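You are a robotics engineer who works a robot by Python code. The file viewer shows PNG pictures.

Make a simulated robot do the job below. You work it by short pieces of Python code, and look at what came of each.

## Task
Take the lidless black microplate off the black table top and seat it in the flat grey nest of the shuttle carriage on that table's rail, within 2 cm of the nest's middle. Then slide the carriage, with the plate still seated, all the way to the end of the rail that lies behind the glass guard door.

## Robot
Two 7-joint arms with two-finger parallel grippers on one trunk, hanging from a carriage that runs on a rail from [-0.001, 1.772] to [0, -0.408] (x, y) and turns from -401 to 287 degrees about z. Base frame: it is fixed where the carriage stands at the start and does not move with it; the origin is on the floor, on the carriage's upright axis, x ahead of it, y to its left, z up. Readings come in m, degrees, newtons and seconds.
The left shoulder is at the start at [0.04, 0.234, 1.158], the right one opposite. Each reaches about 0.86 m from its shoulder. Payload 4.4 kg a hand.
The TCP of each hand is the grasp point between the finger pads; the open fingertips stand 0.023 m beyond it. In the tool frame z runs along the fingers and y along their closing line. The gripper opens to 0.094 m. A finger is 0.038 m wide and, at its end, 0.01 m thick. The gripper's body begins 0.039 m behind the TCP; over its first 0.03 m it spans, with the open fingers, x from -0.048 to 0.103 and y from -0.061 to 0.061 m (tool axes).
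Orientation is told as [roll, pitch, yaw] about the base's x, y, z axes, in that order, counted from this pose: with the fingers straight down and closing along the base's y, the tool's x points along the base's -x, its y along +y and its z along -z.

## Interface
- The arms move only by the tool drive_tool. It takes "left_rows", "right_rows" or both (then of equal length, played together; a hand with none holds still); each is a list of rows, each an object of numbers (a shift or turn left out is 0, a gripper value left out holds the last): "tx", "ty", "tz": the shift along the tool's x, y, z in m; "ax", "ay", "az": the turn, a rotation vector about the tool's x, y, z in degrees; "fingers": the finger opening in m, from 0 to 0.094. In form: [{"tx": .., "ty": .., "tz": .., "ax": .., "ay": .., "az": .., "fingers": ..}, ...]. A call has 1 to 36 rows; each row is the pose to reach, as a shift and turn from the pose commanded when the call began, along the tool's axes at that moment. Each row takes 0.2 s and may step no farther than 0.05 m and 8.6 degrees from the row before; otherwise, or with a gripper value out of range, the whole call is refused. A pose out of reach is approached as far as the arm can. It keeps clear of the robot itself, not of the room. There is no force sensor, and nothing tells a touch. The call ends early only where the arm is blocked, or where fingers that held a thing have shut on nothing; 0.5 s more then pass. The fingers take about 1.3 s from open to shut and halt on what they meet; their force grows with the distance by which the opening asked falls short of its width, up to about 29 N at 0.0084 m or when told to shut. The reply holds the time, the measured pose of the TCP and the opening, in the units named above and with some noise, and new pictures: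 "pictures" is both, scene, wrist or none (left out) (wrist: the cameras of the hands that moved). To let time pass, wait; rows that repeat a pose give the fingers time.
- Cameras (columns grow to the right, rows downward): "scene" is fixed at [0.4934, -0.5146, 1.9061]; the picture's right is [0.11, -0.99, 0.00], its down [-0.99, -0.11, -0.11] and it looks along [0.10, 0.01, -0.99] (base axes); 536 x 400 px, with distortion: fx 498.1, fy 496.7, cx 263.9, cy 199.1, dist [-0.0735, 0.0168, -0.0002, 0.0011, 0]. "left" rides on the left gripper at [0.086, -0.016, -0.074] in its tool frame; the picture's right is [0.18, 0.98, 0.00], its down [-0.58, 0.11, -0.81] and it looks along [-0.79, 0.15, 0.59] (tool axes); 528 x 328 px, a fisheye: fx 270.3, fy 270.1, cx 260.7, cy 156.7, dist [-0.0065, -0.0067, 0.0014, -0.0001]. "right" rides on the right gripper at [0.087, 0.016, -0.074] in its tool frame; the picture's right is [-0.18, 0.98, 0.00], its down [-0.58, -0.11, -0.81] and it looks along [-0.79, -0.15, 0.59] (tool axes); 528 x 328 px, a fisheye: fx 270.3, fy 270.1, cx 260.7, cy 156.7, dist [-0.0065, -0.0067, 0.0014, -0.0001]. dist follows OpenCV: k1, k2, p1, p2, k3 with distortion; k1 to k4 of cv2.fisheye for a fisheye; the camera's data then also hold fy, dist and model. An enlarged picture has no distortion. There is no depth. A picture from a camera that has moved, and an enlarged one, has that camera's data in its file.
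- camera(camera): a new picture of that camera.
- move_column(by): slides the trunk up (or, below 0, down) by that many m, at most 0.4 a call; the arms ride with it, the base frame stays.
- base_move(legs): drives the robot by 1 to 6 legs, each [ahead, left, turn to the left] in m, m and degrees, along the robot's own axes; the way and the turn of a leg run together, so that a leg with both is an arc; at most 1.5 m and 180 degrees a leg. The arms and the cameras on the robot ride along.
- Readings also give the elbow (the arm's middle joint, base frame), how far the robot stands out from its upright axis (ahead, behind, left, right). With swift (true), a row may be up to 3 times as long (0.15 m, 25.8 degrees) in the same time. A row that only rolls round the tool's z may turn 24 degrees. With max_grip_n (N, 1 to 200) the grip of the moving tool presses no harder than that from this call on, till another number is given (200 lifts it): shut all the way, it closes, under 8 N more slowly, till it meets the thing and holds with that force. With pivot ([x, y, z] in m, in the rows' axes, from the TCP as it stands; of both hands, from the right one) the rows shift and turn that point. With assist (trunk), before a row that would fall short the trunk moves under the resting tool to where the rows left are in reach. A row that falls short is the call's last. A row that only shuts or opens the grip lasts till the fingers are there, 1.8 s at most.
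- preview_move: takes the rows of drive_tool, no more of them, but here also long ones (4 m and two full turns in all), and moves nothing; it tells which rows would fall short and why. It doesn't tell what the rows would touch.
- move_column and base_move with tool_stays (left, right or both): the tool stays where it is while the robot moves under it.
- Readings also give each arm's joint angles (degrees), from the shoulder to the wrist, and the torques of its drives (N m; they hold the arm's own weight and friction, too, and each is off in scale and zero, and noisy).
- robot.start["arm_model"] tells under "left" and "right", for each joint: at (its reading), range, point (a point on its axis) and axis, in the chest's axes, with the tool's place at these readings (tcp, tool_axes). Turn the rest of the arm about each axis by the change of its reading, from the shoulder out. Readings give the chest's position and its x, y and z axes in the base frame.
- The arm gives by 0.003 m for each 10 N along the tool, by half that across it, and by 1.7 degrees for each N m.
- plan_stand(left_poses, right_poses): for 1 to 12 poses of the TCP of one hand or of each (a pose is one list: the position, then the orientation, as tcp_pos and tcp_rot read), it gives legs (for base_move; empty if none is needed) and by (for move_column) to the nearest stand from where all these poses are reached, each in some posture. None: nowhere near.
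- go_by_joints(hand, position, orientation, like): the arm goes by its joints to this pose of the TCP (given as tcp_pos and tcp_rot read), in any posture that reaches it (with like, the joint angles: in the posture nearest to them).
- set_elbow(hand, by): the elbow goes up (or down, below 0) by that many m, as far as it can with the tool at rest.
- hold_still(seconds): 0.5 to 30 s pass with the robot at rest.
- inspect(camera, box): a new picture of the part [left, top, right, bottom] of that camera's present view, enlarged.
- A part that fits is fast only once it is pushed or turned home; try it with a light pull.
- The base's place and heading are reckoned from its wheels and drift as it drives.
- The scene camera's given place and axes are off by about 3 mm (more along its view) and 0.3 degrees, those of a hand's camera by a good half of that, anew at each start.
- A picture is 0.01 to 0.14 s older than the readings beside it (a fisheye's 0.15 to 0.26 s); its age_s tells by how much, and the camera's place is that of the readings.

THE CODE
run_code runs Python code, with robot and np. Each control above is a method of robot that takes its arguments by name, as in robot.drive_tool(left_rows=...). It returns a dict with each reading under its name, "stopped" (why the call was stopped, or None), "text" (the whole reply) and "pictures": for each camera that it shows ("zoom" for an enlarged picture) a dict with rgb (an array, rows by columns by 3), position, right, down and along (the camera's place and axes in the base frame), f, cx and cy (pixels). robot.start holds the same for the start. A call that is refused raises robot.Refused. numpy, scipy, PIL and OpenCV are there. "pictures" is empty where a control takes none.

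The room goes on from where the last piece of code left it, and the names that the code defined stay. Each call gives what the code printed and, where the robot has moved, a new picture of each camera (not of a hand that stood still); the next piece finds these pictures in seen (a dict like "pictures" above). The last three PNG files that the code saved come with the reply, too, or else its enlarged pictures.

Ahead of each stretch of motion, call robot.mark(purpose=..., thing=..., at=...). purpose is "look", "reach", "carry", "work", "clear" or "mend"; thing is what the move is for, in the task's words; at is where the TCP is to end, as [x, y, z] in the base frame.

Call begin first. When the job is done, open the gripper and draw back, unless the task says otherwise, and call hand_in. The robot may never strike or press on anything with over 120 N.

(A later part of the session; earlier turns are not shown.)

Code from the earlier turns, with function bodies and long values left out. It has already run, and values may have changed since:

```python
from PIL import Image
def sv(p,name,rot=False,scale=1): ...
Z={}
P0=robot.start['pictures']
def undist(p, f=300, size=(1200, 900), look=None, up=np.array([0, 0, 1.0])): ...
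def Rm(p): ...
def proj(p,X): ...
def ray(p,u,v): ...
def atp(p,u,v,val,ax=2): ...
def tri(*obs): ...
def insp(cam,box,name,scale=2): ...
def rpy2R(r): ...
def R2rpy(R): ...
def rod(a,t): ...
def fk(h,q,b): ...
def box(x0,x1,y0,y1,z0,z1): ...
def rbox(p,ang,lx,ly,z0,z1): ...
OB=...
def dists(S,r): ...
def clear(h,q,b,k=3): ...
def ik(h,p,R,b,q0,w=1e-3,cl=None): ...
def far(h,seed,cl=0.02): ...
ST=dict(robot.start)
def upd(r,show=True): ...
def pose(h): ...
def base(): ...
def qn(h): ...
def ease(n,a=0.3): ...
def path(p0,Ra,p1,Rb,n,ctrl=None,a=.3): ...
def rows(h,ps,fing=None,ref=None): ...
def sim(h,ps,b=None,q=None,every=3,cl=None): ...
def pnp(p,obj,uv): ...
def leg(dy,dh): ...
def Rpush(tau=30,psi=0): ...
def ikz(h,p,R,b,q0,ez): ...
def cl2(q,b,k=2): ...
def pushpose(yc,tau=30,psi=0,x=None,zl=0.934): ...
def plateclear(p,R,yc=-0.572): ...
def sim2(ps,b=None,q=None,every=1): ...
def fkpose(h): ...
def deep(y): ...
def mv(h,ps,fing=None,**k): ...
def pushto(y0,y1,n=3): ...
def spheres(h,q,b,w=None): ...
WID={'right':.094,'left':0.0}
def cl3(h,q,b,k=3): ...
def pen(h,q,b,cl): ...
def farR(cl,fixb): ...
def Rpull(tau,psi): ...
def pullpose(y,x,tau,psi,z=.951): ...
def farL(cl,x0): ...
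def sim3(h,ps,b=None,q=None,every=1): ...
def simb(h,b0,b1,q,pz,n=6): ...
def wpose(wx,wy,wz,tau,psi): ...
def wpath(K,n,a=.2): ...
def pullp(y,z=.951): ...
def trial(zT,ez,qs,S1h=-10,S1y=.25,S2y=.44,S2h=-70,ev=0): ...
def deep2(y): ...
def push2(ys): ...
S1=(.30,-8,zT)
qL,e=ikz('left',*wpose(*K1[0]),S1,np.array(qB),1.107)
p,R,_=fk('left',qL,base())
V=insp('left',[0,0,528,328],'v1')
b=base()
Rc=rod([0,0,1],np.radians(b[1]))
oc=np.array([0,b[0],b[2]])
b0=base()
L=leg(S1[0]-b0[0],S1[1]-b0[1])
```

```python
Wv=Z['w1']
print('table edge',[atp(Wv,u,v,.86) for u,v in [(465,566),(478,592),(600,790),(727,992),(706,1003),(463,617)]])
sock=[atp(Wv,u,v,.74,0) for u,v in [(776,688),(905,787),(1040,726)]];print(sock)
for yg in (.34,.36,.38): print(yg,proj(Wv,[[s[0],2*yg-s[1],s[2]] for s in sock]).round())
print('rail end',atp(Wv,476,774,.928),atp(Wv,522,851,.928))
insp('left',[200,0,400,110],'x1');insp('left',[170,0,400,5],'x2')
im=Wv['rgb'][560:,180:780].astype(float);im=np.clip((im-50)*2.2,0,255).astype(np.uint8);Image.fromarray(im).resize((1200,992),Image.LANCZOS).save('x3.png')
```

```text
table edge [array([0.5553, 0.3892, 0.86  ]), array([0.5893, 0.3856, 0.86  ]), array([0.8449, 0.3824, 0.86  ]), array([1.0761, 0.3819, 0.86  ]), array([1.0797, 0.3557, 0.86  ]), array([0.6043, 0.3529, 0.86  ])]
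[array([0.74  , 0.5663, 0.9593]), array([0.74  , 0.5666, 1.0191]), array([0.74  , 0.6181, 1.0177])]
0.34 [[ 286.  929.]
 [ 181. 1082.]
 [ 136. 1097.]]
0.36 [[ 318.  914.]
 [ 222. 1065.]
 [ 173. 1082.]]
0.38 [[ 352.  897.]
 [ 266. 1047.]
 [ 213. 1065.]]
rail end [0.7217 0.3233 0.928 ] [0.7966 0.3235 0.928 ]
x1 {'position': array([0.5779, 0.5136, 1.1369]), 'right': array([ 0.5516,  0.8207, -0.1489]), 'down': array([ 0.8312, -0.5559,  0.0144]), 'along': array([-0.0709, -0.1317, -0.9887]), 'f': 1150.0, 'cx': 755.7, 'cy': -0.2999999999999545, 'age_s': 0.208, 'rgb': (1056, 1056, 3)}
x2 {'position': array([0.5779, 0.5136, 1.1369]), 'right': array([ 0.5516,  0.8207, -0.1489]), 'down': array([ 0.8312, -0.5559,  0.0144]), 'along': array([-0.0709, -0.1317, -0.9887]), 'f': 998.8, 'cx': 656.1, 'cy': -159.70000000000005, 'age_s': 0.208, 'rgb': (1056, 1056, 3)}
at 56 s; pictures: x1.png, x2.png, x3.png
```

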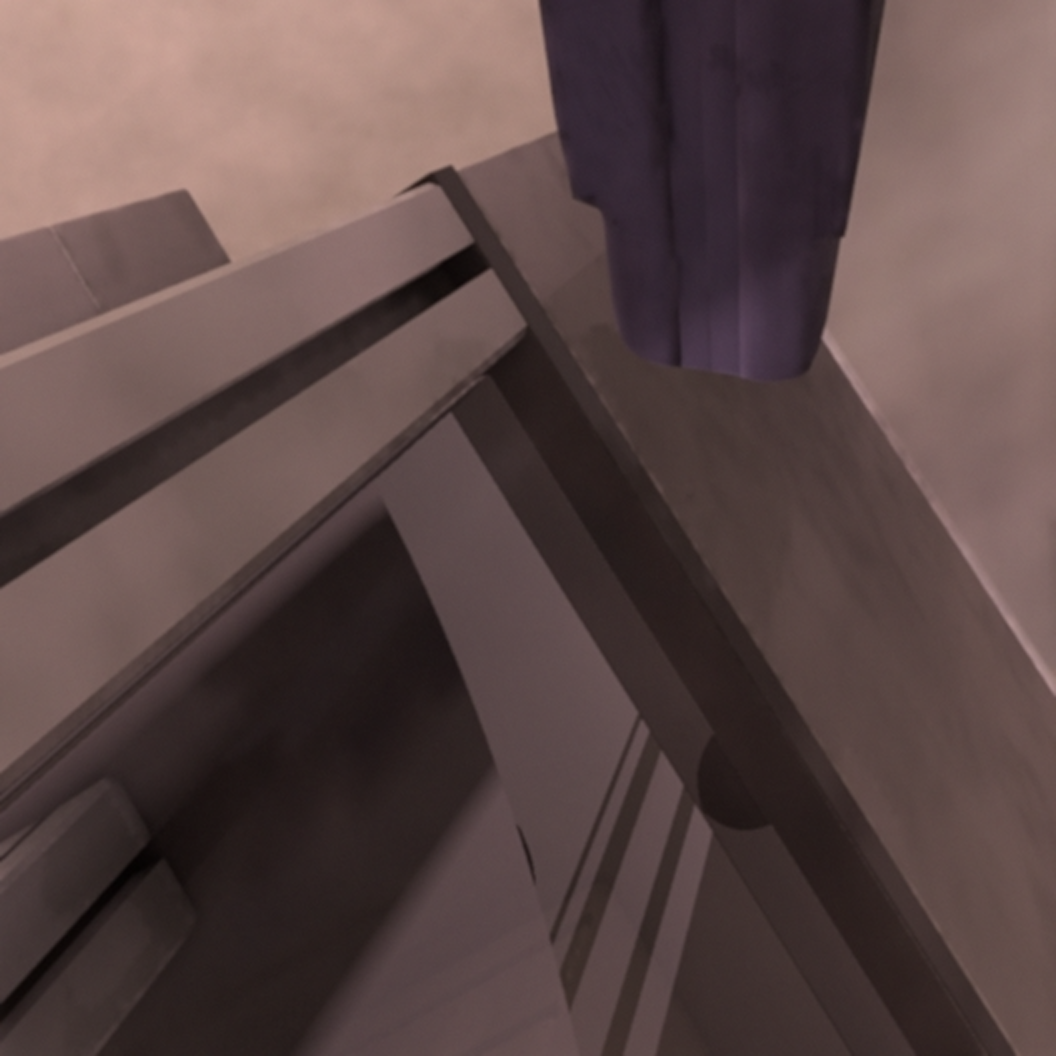

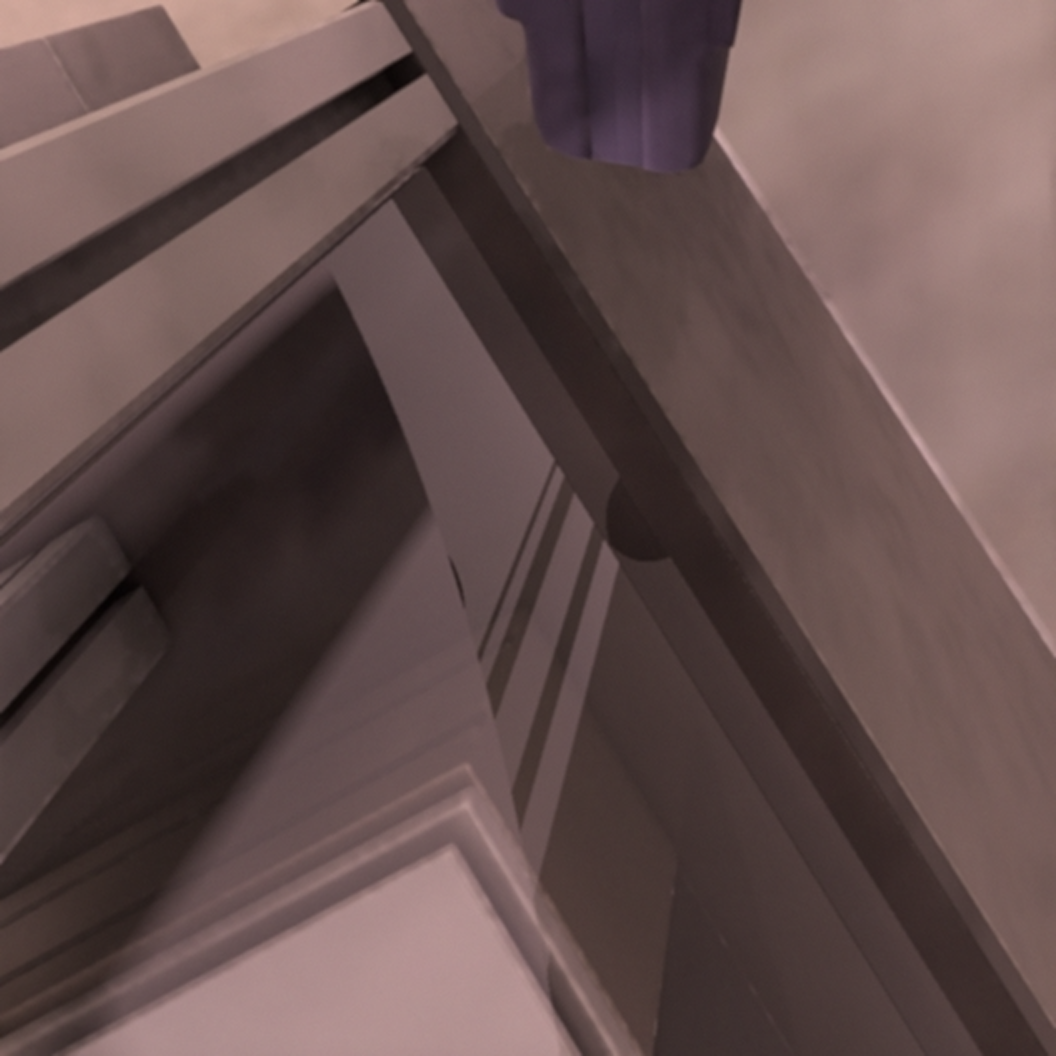

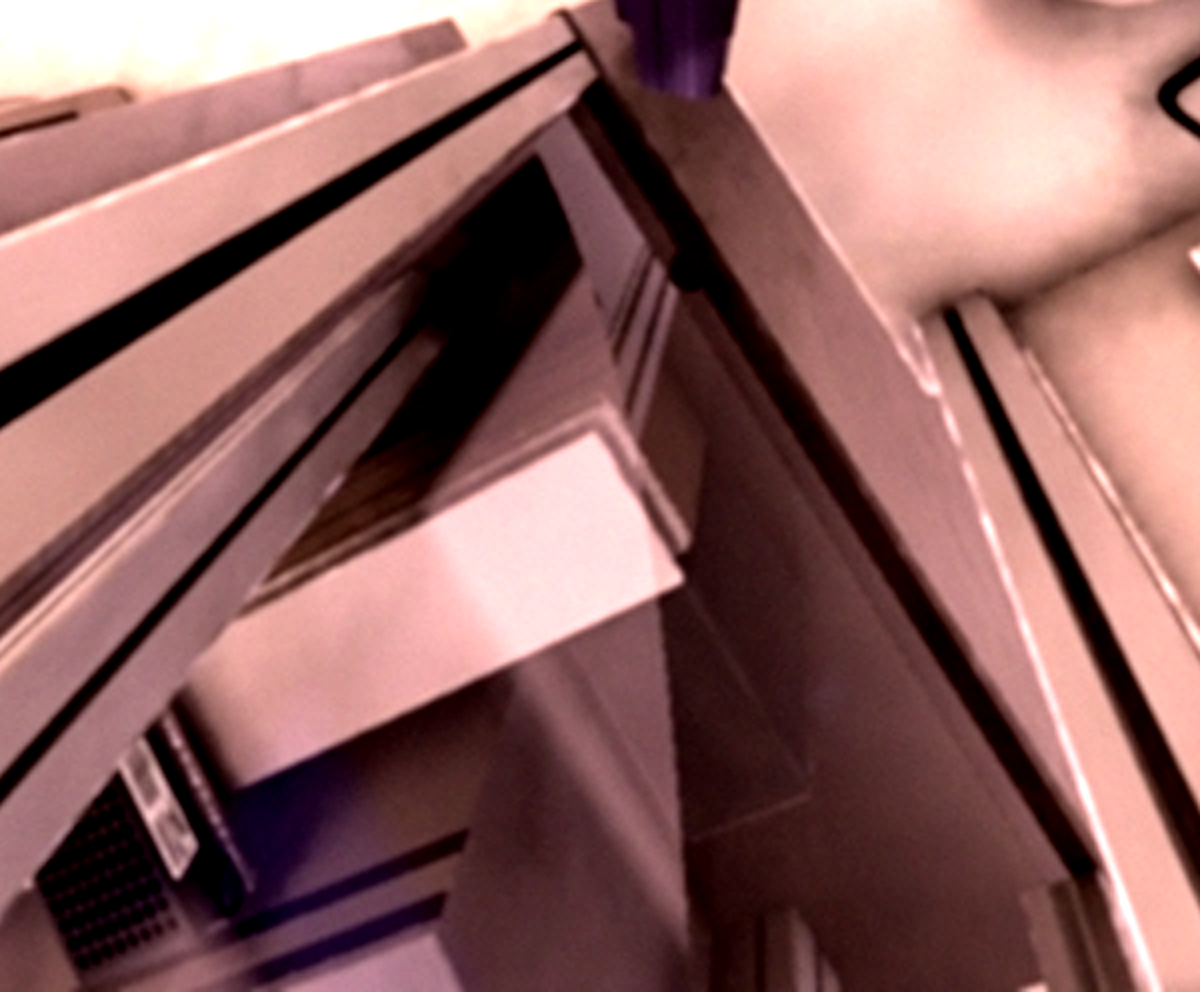

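```python
OB['sideglass']=box(.59,1.1,.355,.389,.86,2.1)
p0,Ra=pose('left')
for roll in (30,-30):
    Rb=Rpull(15,88)@rod([0,0,1],np.radians(roll));pb=np.array([.40,.56,1.20])+Rb[:,2]*.162
    al=Rb@[-.79,.15,.59];cam=dict(P0['left'],position=pb+Rb@[.086,-.016,-.074],right=Rb@[.18,.98,0],down=Rb@[-.58,.11,-.81],along=al)
    print(roll,al,proj(cam,[[x,y_,.92] for y_ in(1.0,1.4,2.0) for x in(.2,.7)]).round().tolist())
    ps=path(p0,Ra,pb,Rb,10);q,w=sim3('left',ps,every=9);print(w)
```

```text
30 [ 0.3824  0.2519 -0.886 ] [[112.0, 406.0], [92.0, 175.0], [32.0, 358.0], [24.0, 199.0], [-14.0, 318.0], [-15.0, 213.0]]
0 [0.5768 0.4954 1.0258] [  85.   70.  -84.  121. -116.   41.   30.] 0.0 [0.2786 0.8415 1.1058] [(0.051, 'shaker', 18), (0.081, 'things', 26), (0.082, 'cbox', 17)]
9 [0.5564 0.5545 1.1581] [  95.   72.  -78.  133. -148.   72.   43.] 0.0 [0.2645 0.8499 1.1332] [(0.091, 'cbox', 17), (0.109, 'shelf', 19), (0.11, 'things', 26)]
0.051
-30 [ 0.3937 -0.539  -0.7411] [[-152.0, 319.0], [-59.0, -9.0], [-223.0, 197.0], [-130.0, -38.0], [-243.0, 102.0], [-168.0, -51.0]]
0 [0.5768 0.4954 1.0258] [  85.   70.  -84.  121. -116.   41.   31.] 0.0 [0.2778 0.842  1.1051] [(0.05, 'shaker', 18), (0.08, 'things', 26), (0.082, 'cbox', 17)]
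9 [0.5564 0.5545 1.1581] [  86.   71.  -68.  133. -148.   74.  101.] 0.0 [0.2691 0.8476 1.1161] [(0.09, 'cbox', 17), (0.093, 'things', 26), (0.121, 'gpost2', 17)]
0.05
at 56 s; pictures: none, as the robot has not moved
```

```python
Rb=Rpull(35,92)@rod([0,0,1],np.radians(36));pb=np.array([.39,.56,1.25])+Rb[:,2]*.162
al=Rb@[-.79,.15,.59];cam=dict(P0['left'],position=pb+Rb@[.086,-.016,-.074],right=Rb@[.18,.98,0],down=Rb@[-.58,.11,-.81],along=al)
print(proj(cam,[[x,y_,.92] for y_ in(1.0,1.4,2.0) for x in(.2,.7)]).round().tolist())
ps=path(p0,Ra,pb,Rb,10);q,w=sim3('left',ps,every=3);print(w)
t=robot.preview_move(left_rows=rows('left',ps))['text'];print(t)
if w>0.04 and 'every row' in t:
    robot.mark(purpose='look',thing='a way to slide the carriage on with the guard shut',at=pb.tolist())
    r=upd(robot.drive_tool(left_rows=rows('left',ps)))
    insp('left',[0,0,528,328],'y1');insp('left',[0,60,110,260],'y2')
```

```text
[[151.0, 335.0], [97.0, 113.0], [71.0, 308.0], [34.0, 155.0], [22.0, 284.0], [-1.0, 183.0]]
0 [0.576  0.4957 1.0258] [  86.   70.  -84.  120. -115.   42.   30.] 0.0 [0.2786 0.8415 1.1063] [(0.052, 'shaker', 18), (0.081, 'cbox', 17), (0.081, 'things', 26)]
3 [0.5578 0.5192 1.0706] [  92.   71.  -82.  126. -119.   57.   34.] 0.0 [0.2686 0.8478 1.1242] [(0.078, 'cbox', 17), (0.082, 'shaker', 21), (0.1, 'things', 26)]
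6 [0.5343 0.5495 1.1283] [ 100.   72.  -80.  131. -121.   76.   34.] 0.0 [0.2644 0.849  1.1464] [(0.093, 'cbox', 19), (0.116, 'gpost2', 19), (0.117, 'shaker', 23)]
9 [0.5226 0.5646 1.1571] [ 104.   71.  -79.  132. -122.   86.   33.] 0.0 [0.2646 0.8475 1.1578] [(0.094, 'shelf', 15), (0.097, 'cbox', 19), (0.122, 'gpost2', 19)]
0.052
every row is in reach
time_s: 58.6
left_tcp_pos: [0.5226, 0.5641, 1.1568]
left_tcp_rot: [-40.0, 41.8, 130.5]
left_width: 0.0002
left_joint angles: [104.0, 71.0, -79.2, 131.8, -122.4, 85.7, 33.2]
left_joint torques: [11.74, -5.07, 7.11, -0.81, -0.84, -0.32, 0.2]
left_elbow: [0.2661, 0.8444, 1.1591]
right_tcp_pos: [0.1512, -0.4533, 0.9845]
right_tcp_rot: [0.4, 60.2, -167.6]
right_width: 0.094
right_joint angles: [94.7, 121.7, -99.4, 88.3, 145.1, -55.6, 104.7]
right_joint torques: [-3.16, -0.97, 10.03, 0.89, 0.7, 0.24, 0.09]
right_elbow: [-0.2104, -0.2441, 1.0971]
left joints allow a turn about the tool's z of: [210.0, -140.0]
trunk travel left (down, up): [-0.252, 0.518]
robot x, y, heading: [0.0018, 0.3026, -8.1]
stands out: [0.511, 0.202, 0.649, 0.833]
chest position: [-0.0004, 0.3009, 1.1166]
chest axes: [[0.9898, -0.1422, 0.0001], [0.1422, 0.9898, 0.0], [-0.0001, 0.0, 1.0]]
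y1 {'position': array([0.509 , 0.5253, 1.2652]), 'right': array([0.2096, 0.9137, 0.3484]), 'down': array([ 0.9762, -0.2157, -0.0216]), 'along': array([ 0.0554,  0.3446, -0.9371]), 'f': 246.2, 'cx': 526.9, 'cy': 526.9, 'age_s': 0.204, 'rgb': (1056, 1056, 3)}
y2 {'position': array([0.509 , 0.5253, 1.2652]), 'right': array([0.2096, 0.9137, 0.3484]), 'down': array([ 0.9762, -0.2157, -0.0216]), 'along': array([ 0.0554,  0.3446, -0.9371]), 'f': 850.4, 'cx': -431.29999999999995, 'cy': 547.7, 'age_s': 0.204, 'rgb': (1056, 1056, 3)}
at 59 s; pictures: scene, left, y1.png, y2.png
```

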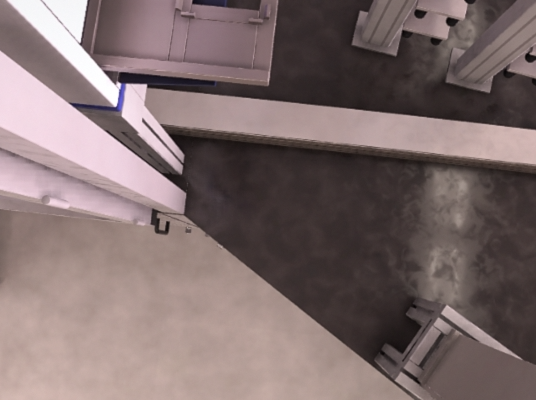

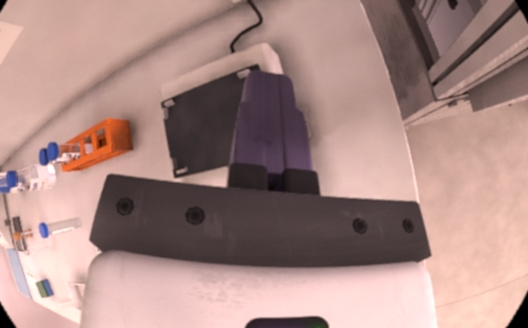

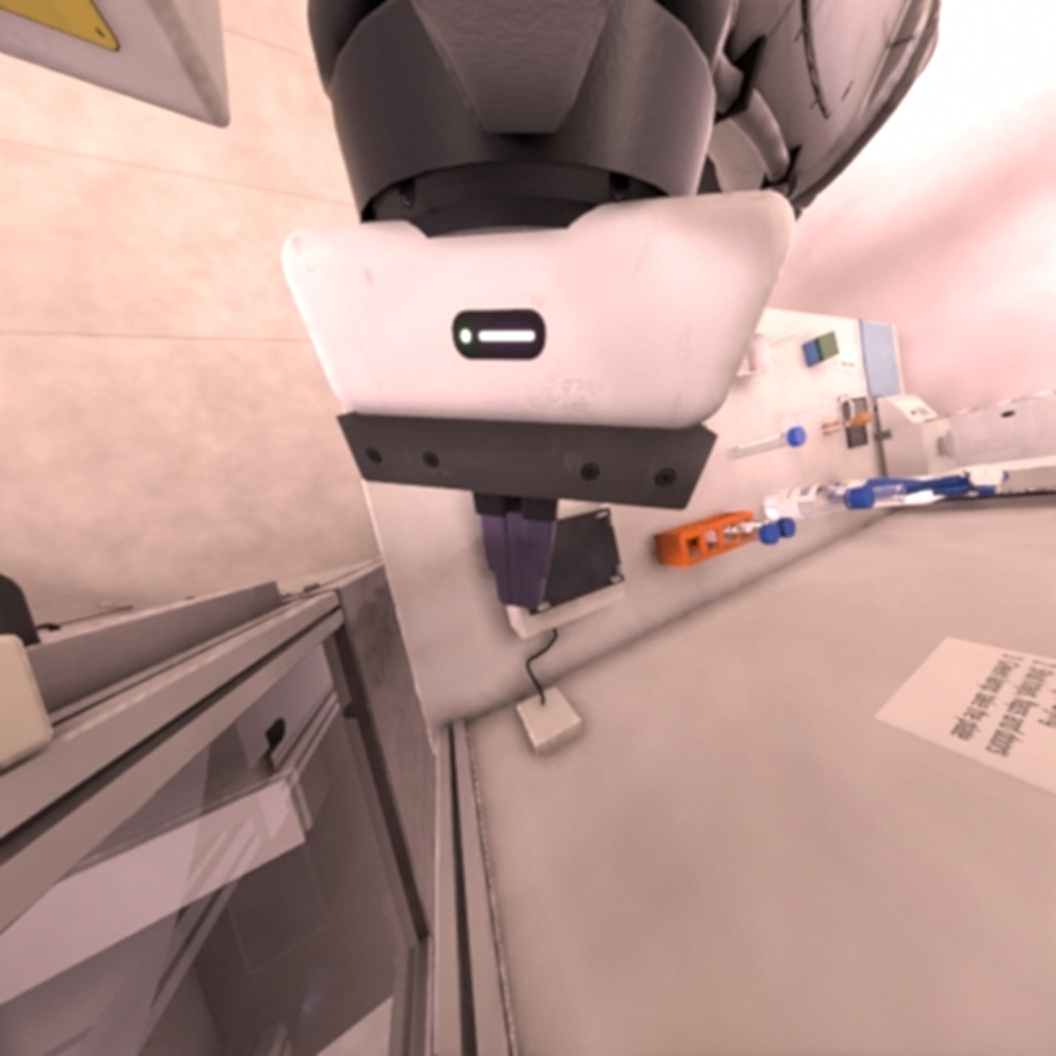

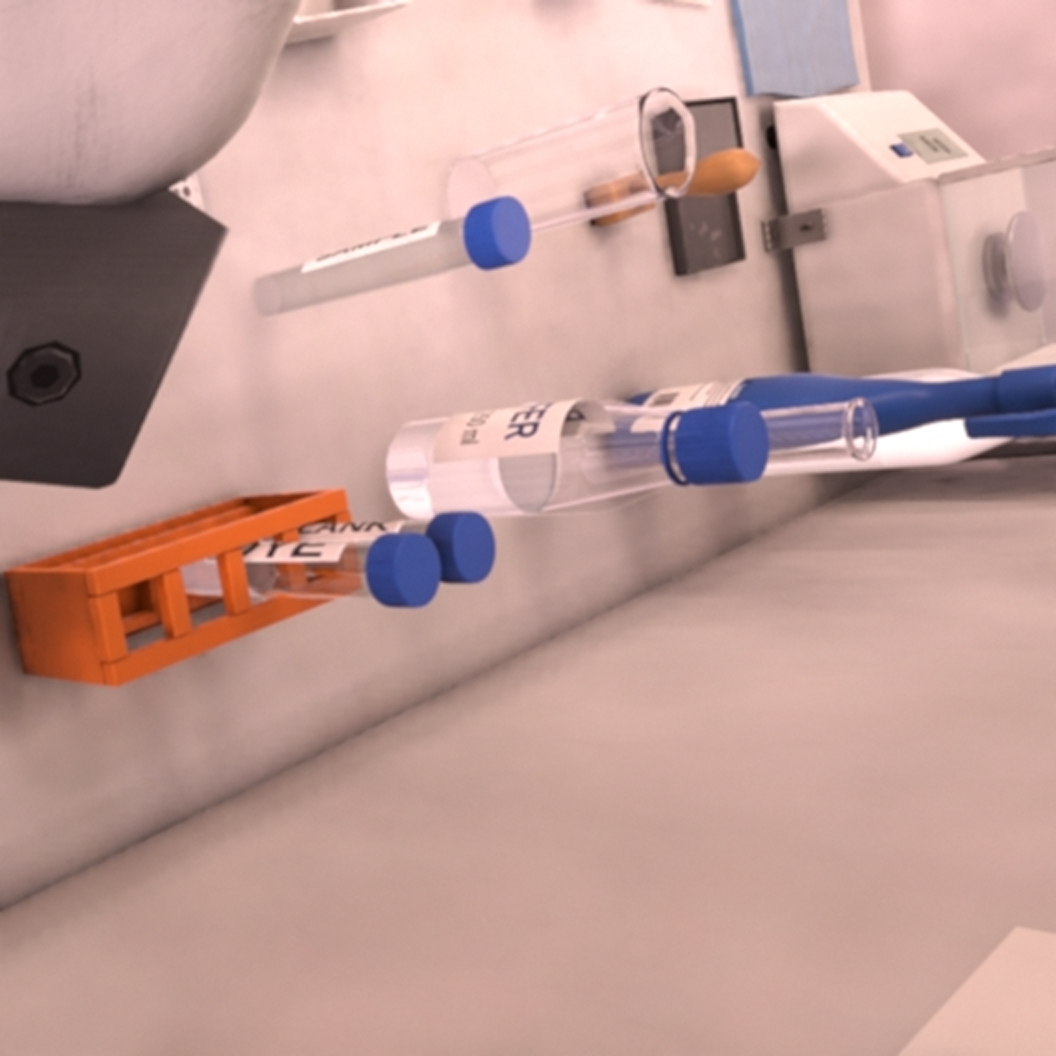

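```python
Y=Z['y1']
print('rack',atp(Z['y2'],118,683,.96),atp(Z['y2'],345,492,.96),'phone',atp(Z['y2'],742,260,.912),atp(Z['y2'],736,98,.912),'blue pad',atp(Y,860,320,.905),atp(Y,872,398,.905),atp(Y,893,326,.92))
insp('left',[0,215,90,328],'y3');insp('left',[0,0,40,80],'y4')
```

```text
rack [0.6566 0.9094 0.96  ] [0.5993 1.1147 0.96  ] phone [0.5203 1.8451 0.912 ] [0.3723 1.8774 0.912 ] blue pad [0.1216 1.9434 0.905 ] [0.3757 1.9566 0.905 ] [0.1396 2.1415 0.92  ]
y3 {'position': array([0.509 , 0.5253, 1.2652]), 'right': array([0.2096, 0.9137, 0.3484]), 'down': array([ 0.9762, -0.2157, -0.0216]), 'along': array([ 0.0554,  0.3446, -0.9371]), 'f': 559.4, 'cx': -144.5, 'cy': 1198.3, 'age_s': 0.204, 'rgb': (1056, 1056, 3)}
y4 {'position': array([0.509 , 0.5253, 1.2652]), 'right': array([0.2096, 0.9137, 0.3484]), 'down': array([ 0.9762, -0.2157, -0.0216]), 'along': array([ 0.0554,  0.3446, -0.9371]), 'f': 602.2, 'cx': -236.5, 'cy': -236.5, 'age_s': 0.204, 'rgb': (1056, 1056, 3)}
at 59 s; pictures: y3.png, y4.png
```

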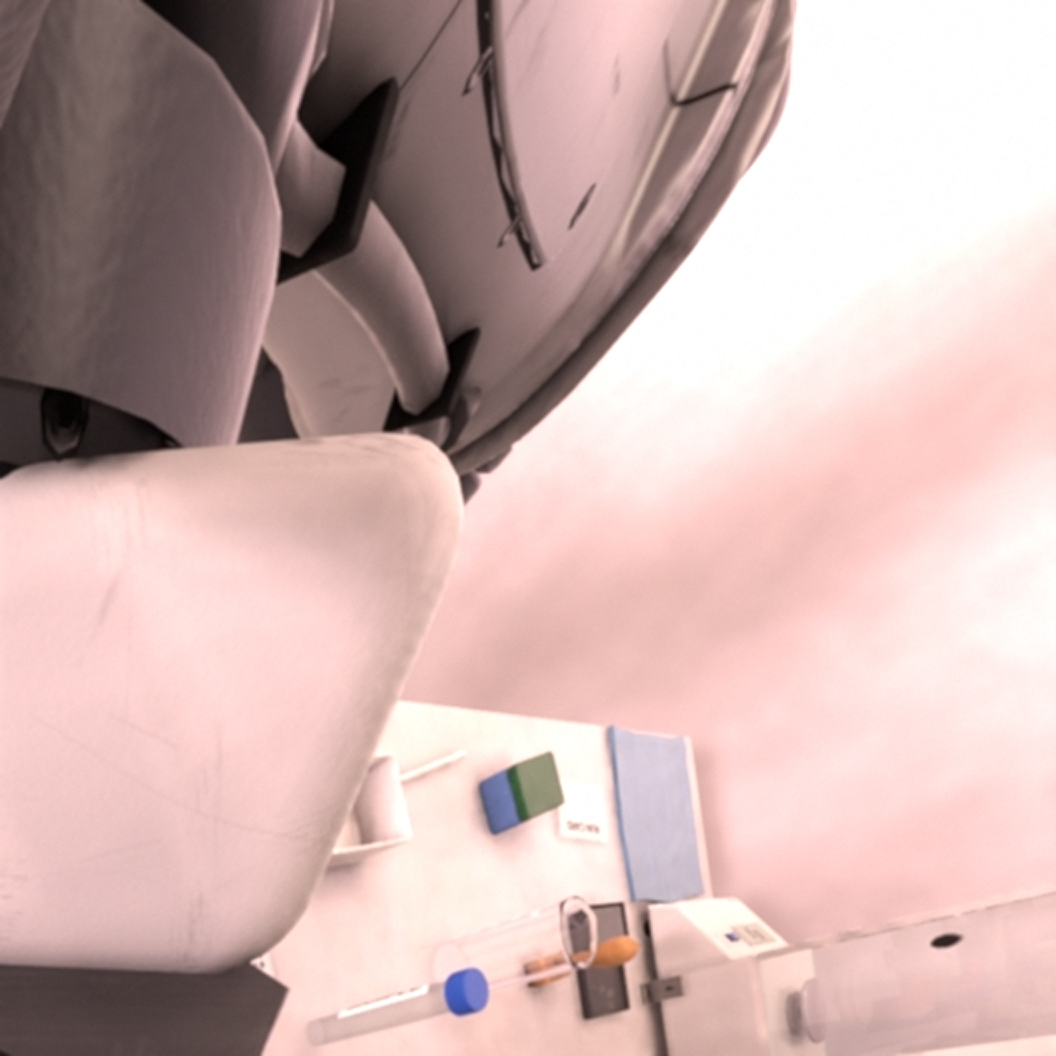

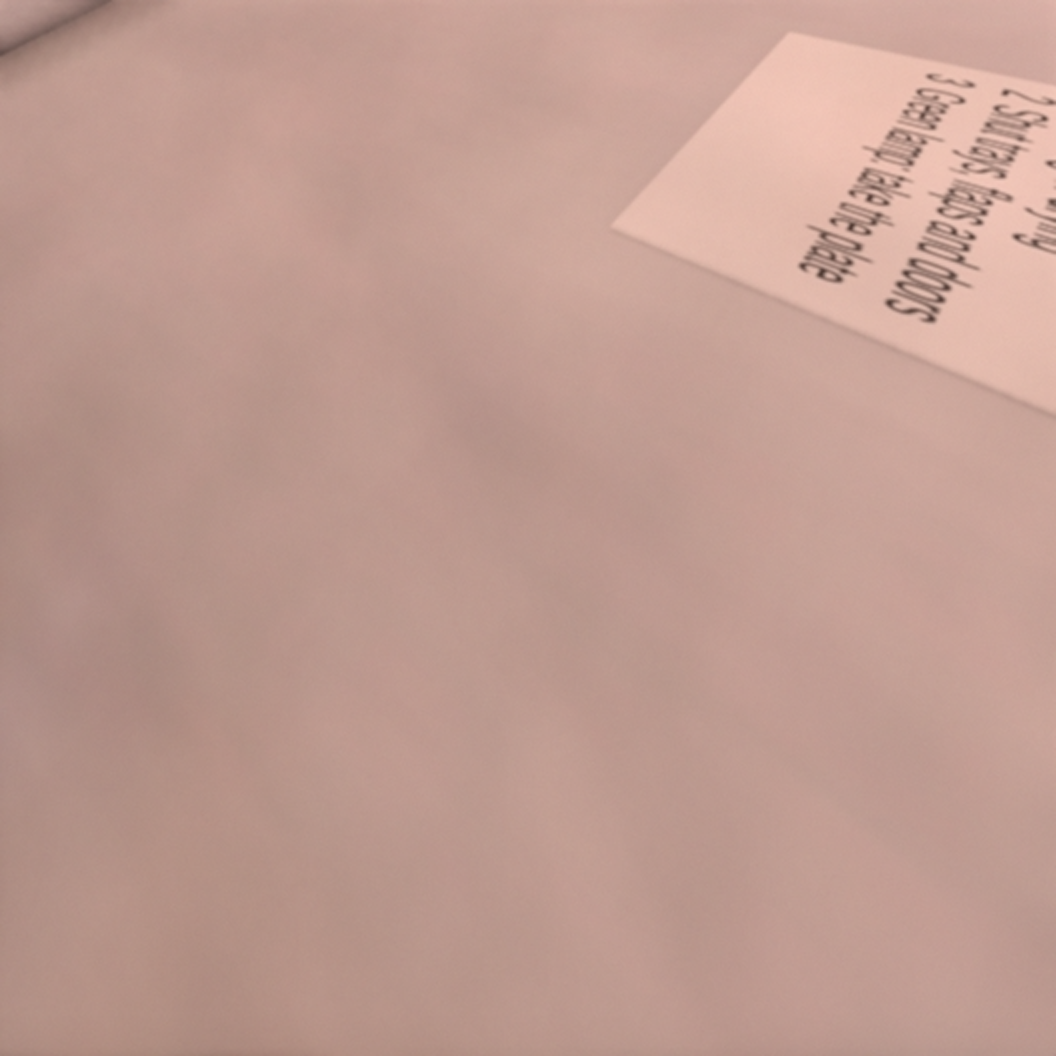

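```python
robot.mark(purpose='clear',thing='shuttle carriage',at=ST['left_tcp_pos'])
r=upd(robot.drive_tool(left_rows=[{'fingers':0.094}]),False);print(r['stopped'],r['left_width'],r['right_width'])
WID['left']=.094;print(cl3('left',qn('left'),base()),cl3('right',qn('right'),base()))
z=insp('right',[0,0,528,328],'z1');print(proj(z,[[.762,0,.951]]))
print('plate label edge in last side view',atp(Z['w1'],268,1000,.951),atp(Z['w1'],298,1018,.937))
Image.fromarray(Z['w1']['rgb'][860:1056,150:400]).resize((1000,784),Image.LANCZOS).save('z2.png')
```

```text
None 0.0942 0.094
[(0.094, 'shelf', 15), (0.097, 'cbox', 19), (0.122, 'gpost2', 19)] [(0.252, 'table2', 23), (0.283, 'stand', 24), (0.315, 'dev', 24)]
z1 {'position': array([ 0.1319, -0.4715,  1.0958]), 'right': array([-0.1135,  0.981 ,  0.1574]), 'down': array([0.9896, 0.0977, 0.1052]), 'along': array([ 0.0879,  0.1678, -0.9819]), 'f': 246.2, 'cx': 526.9, 'cy': 526.9, 'age_s': 0.176, 'rgb': (1056, 1056, 3)}
[[ 854.5647 1109.1854]]
plate label edge in last side view [0.7966 0.0369 0.951 ] [0.8393 0.0261 0.937 ]
at 60 s; pictures: scene, left, z1.png, z2.png
```

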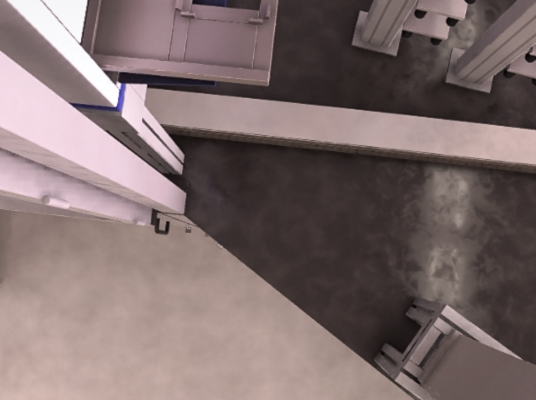

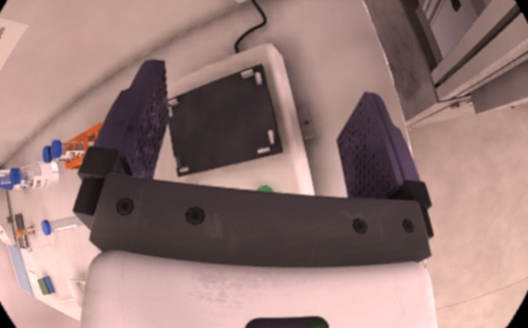

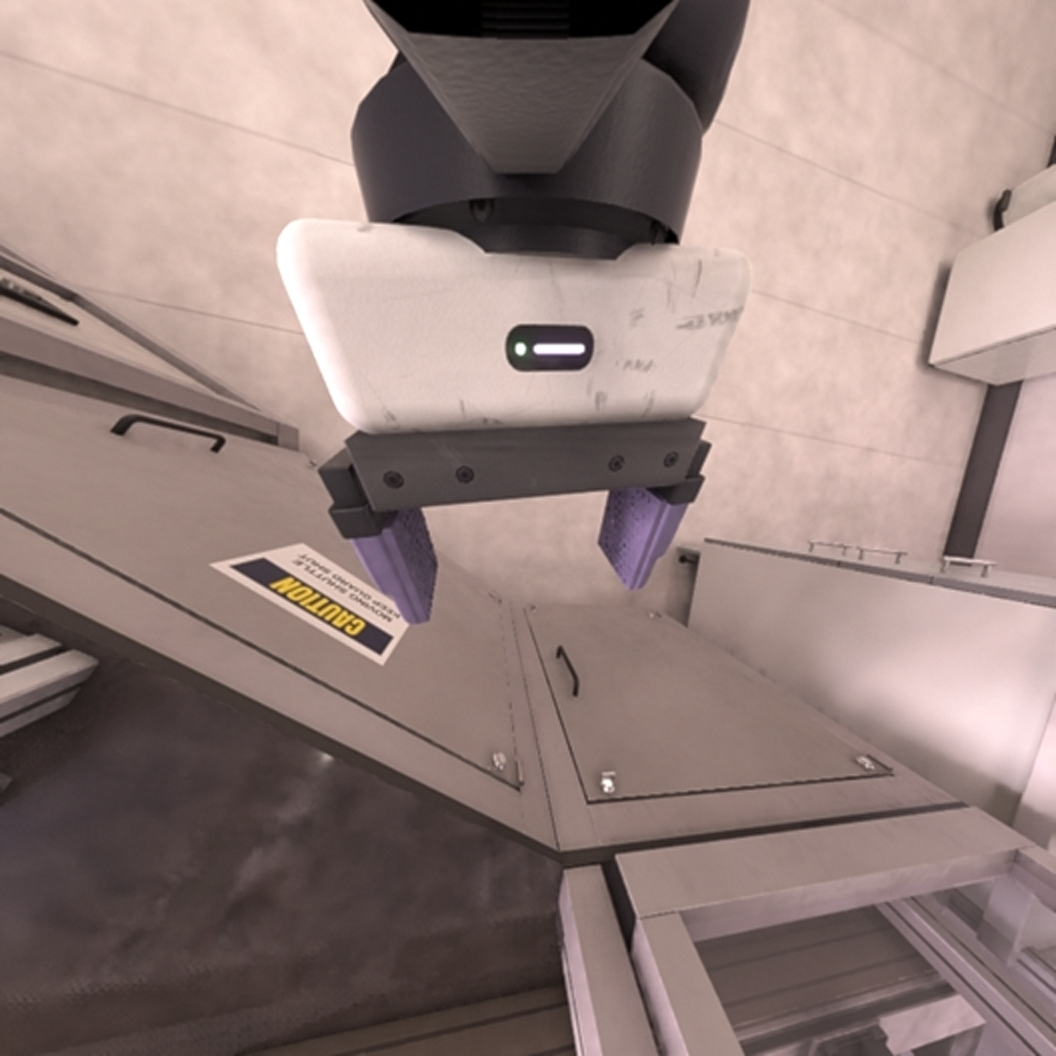

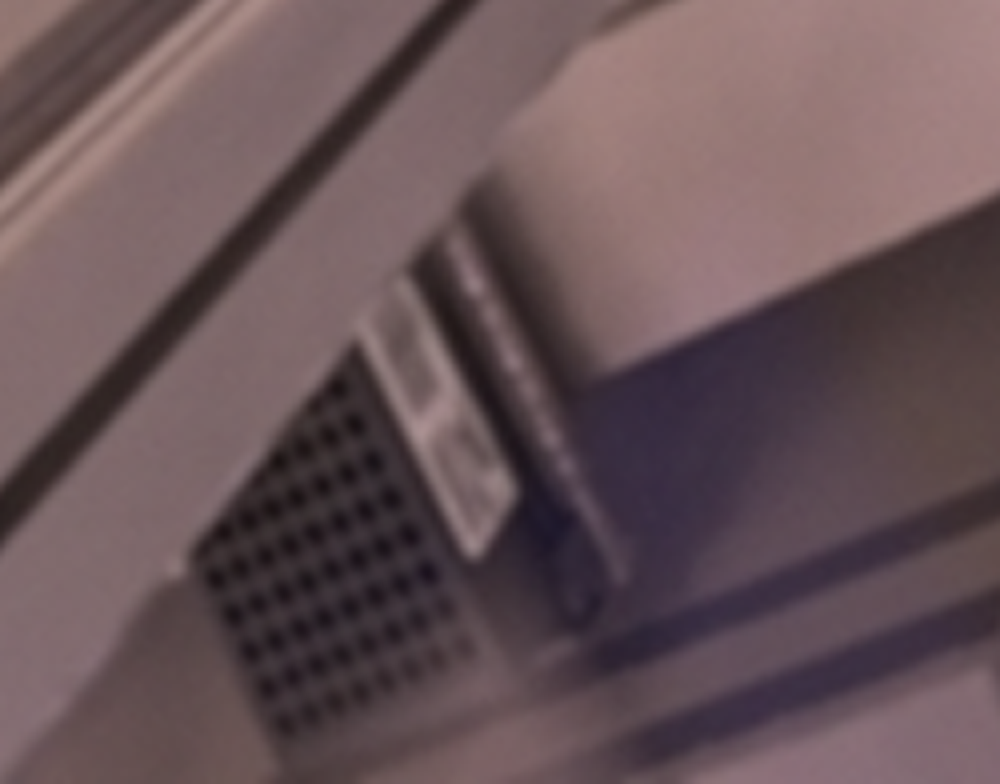

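Request:
hand_in()

```text
Handed in.
```

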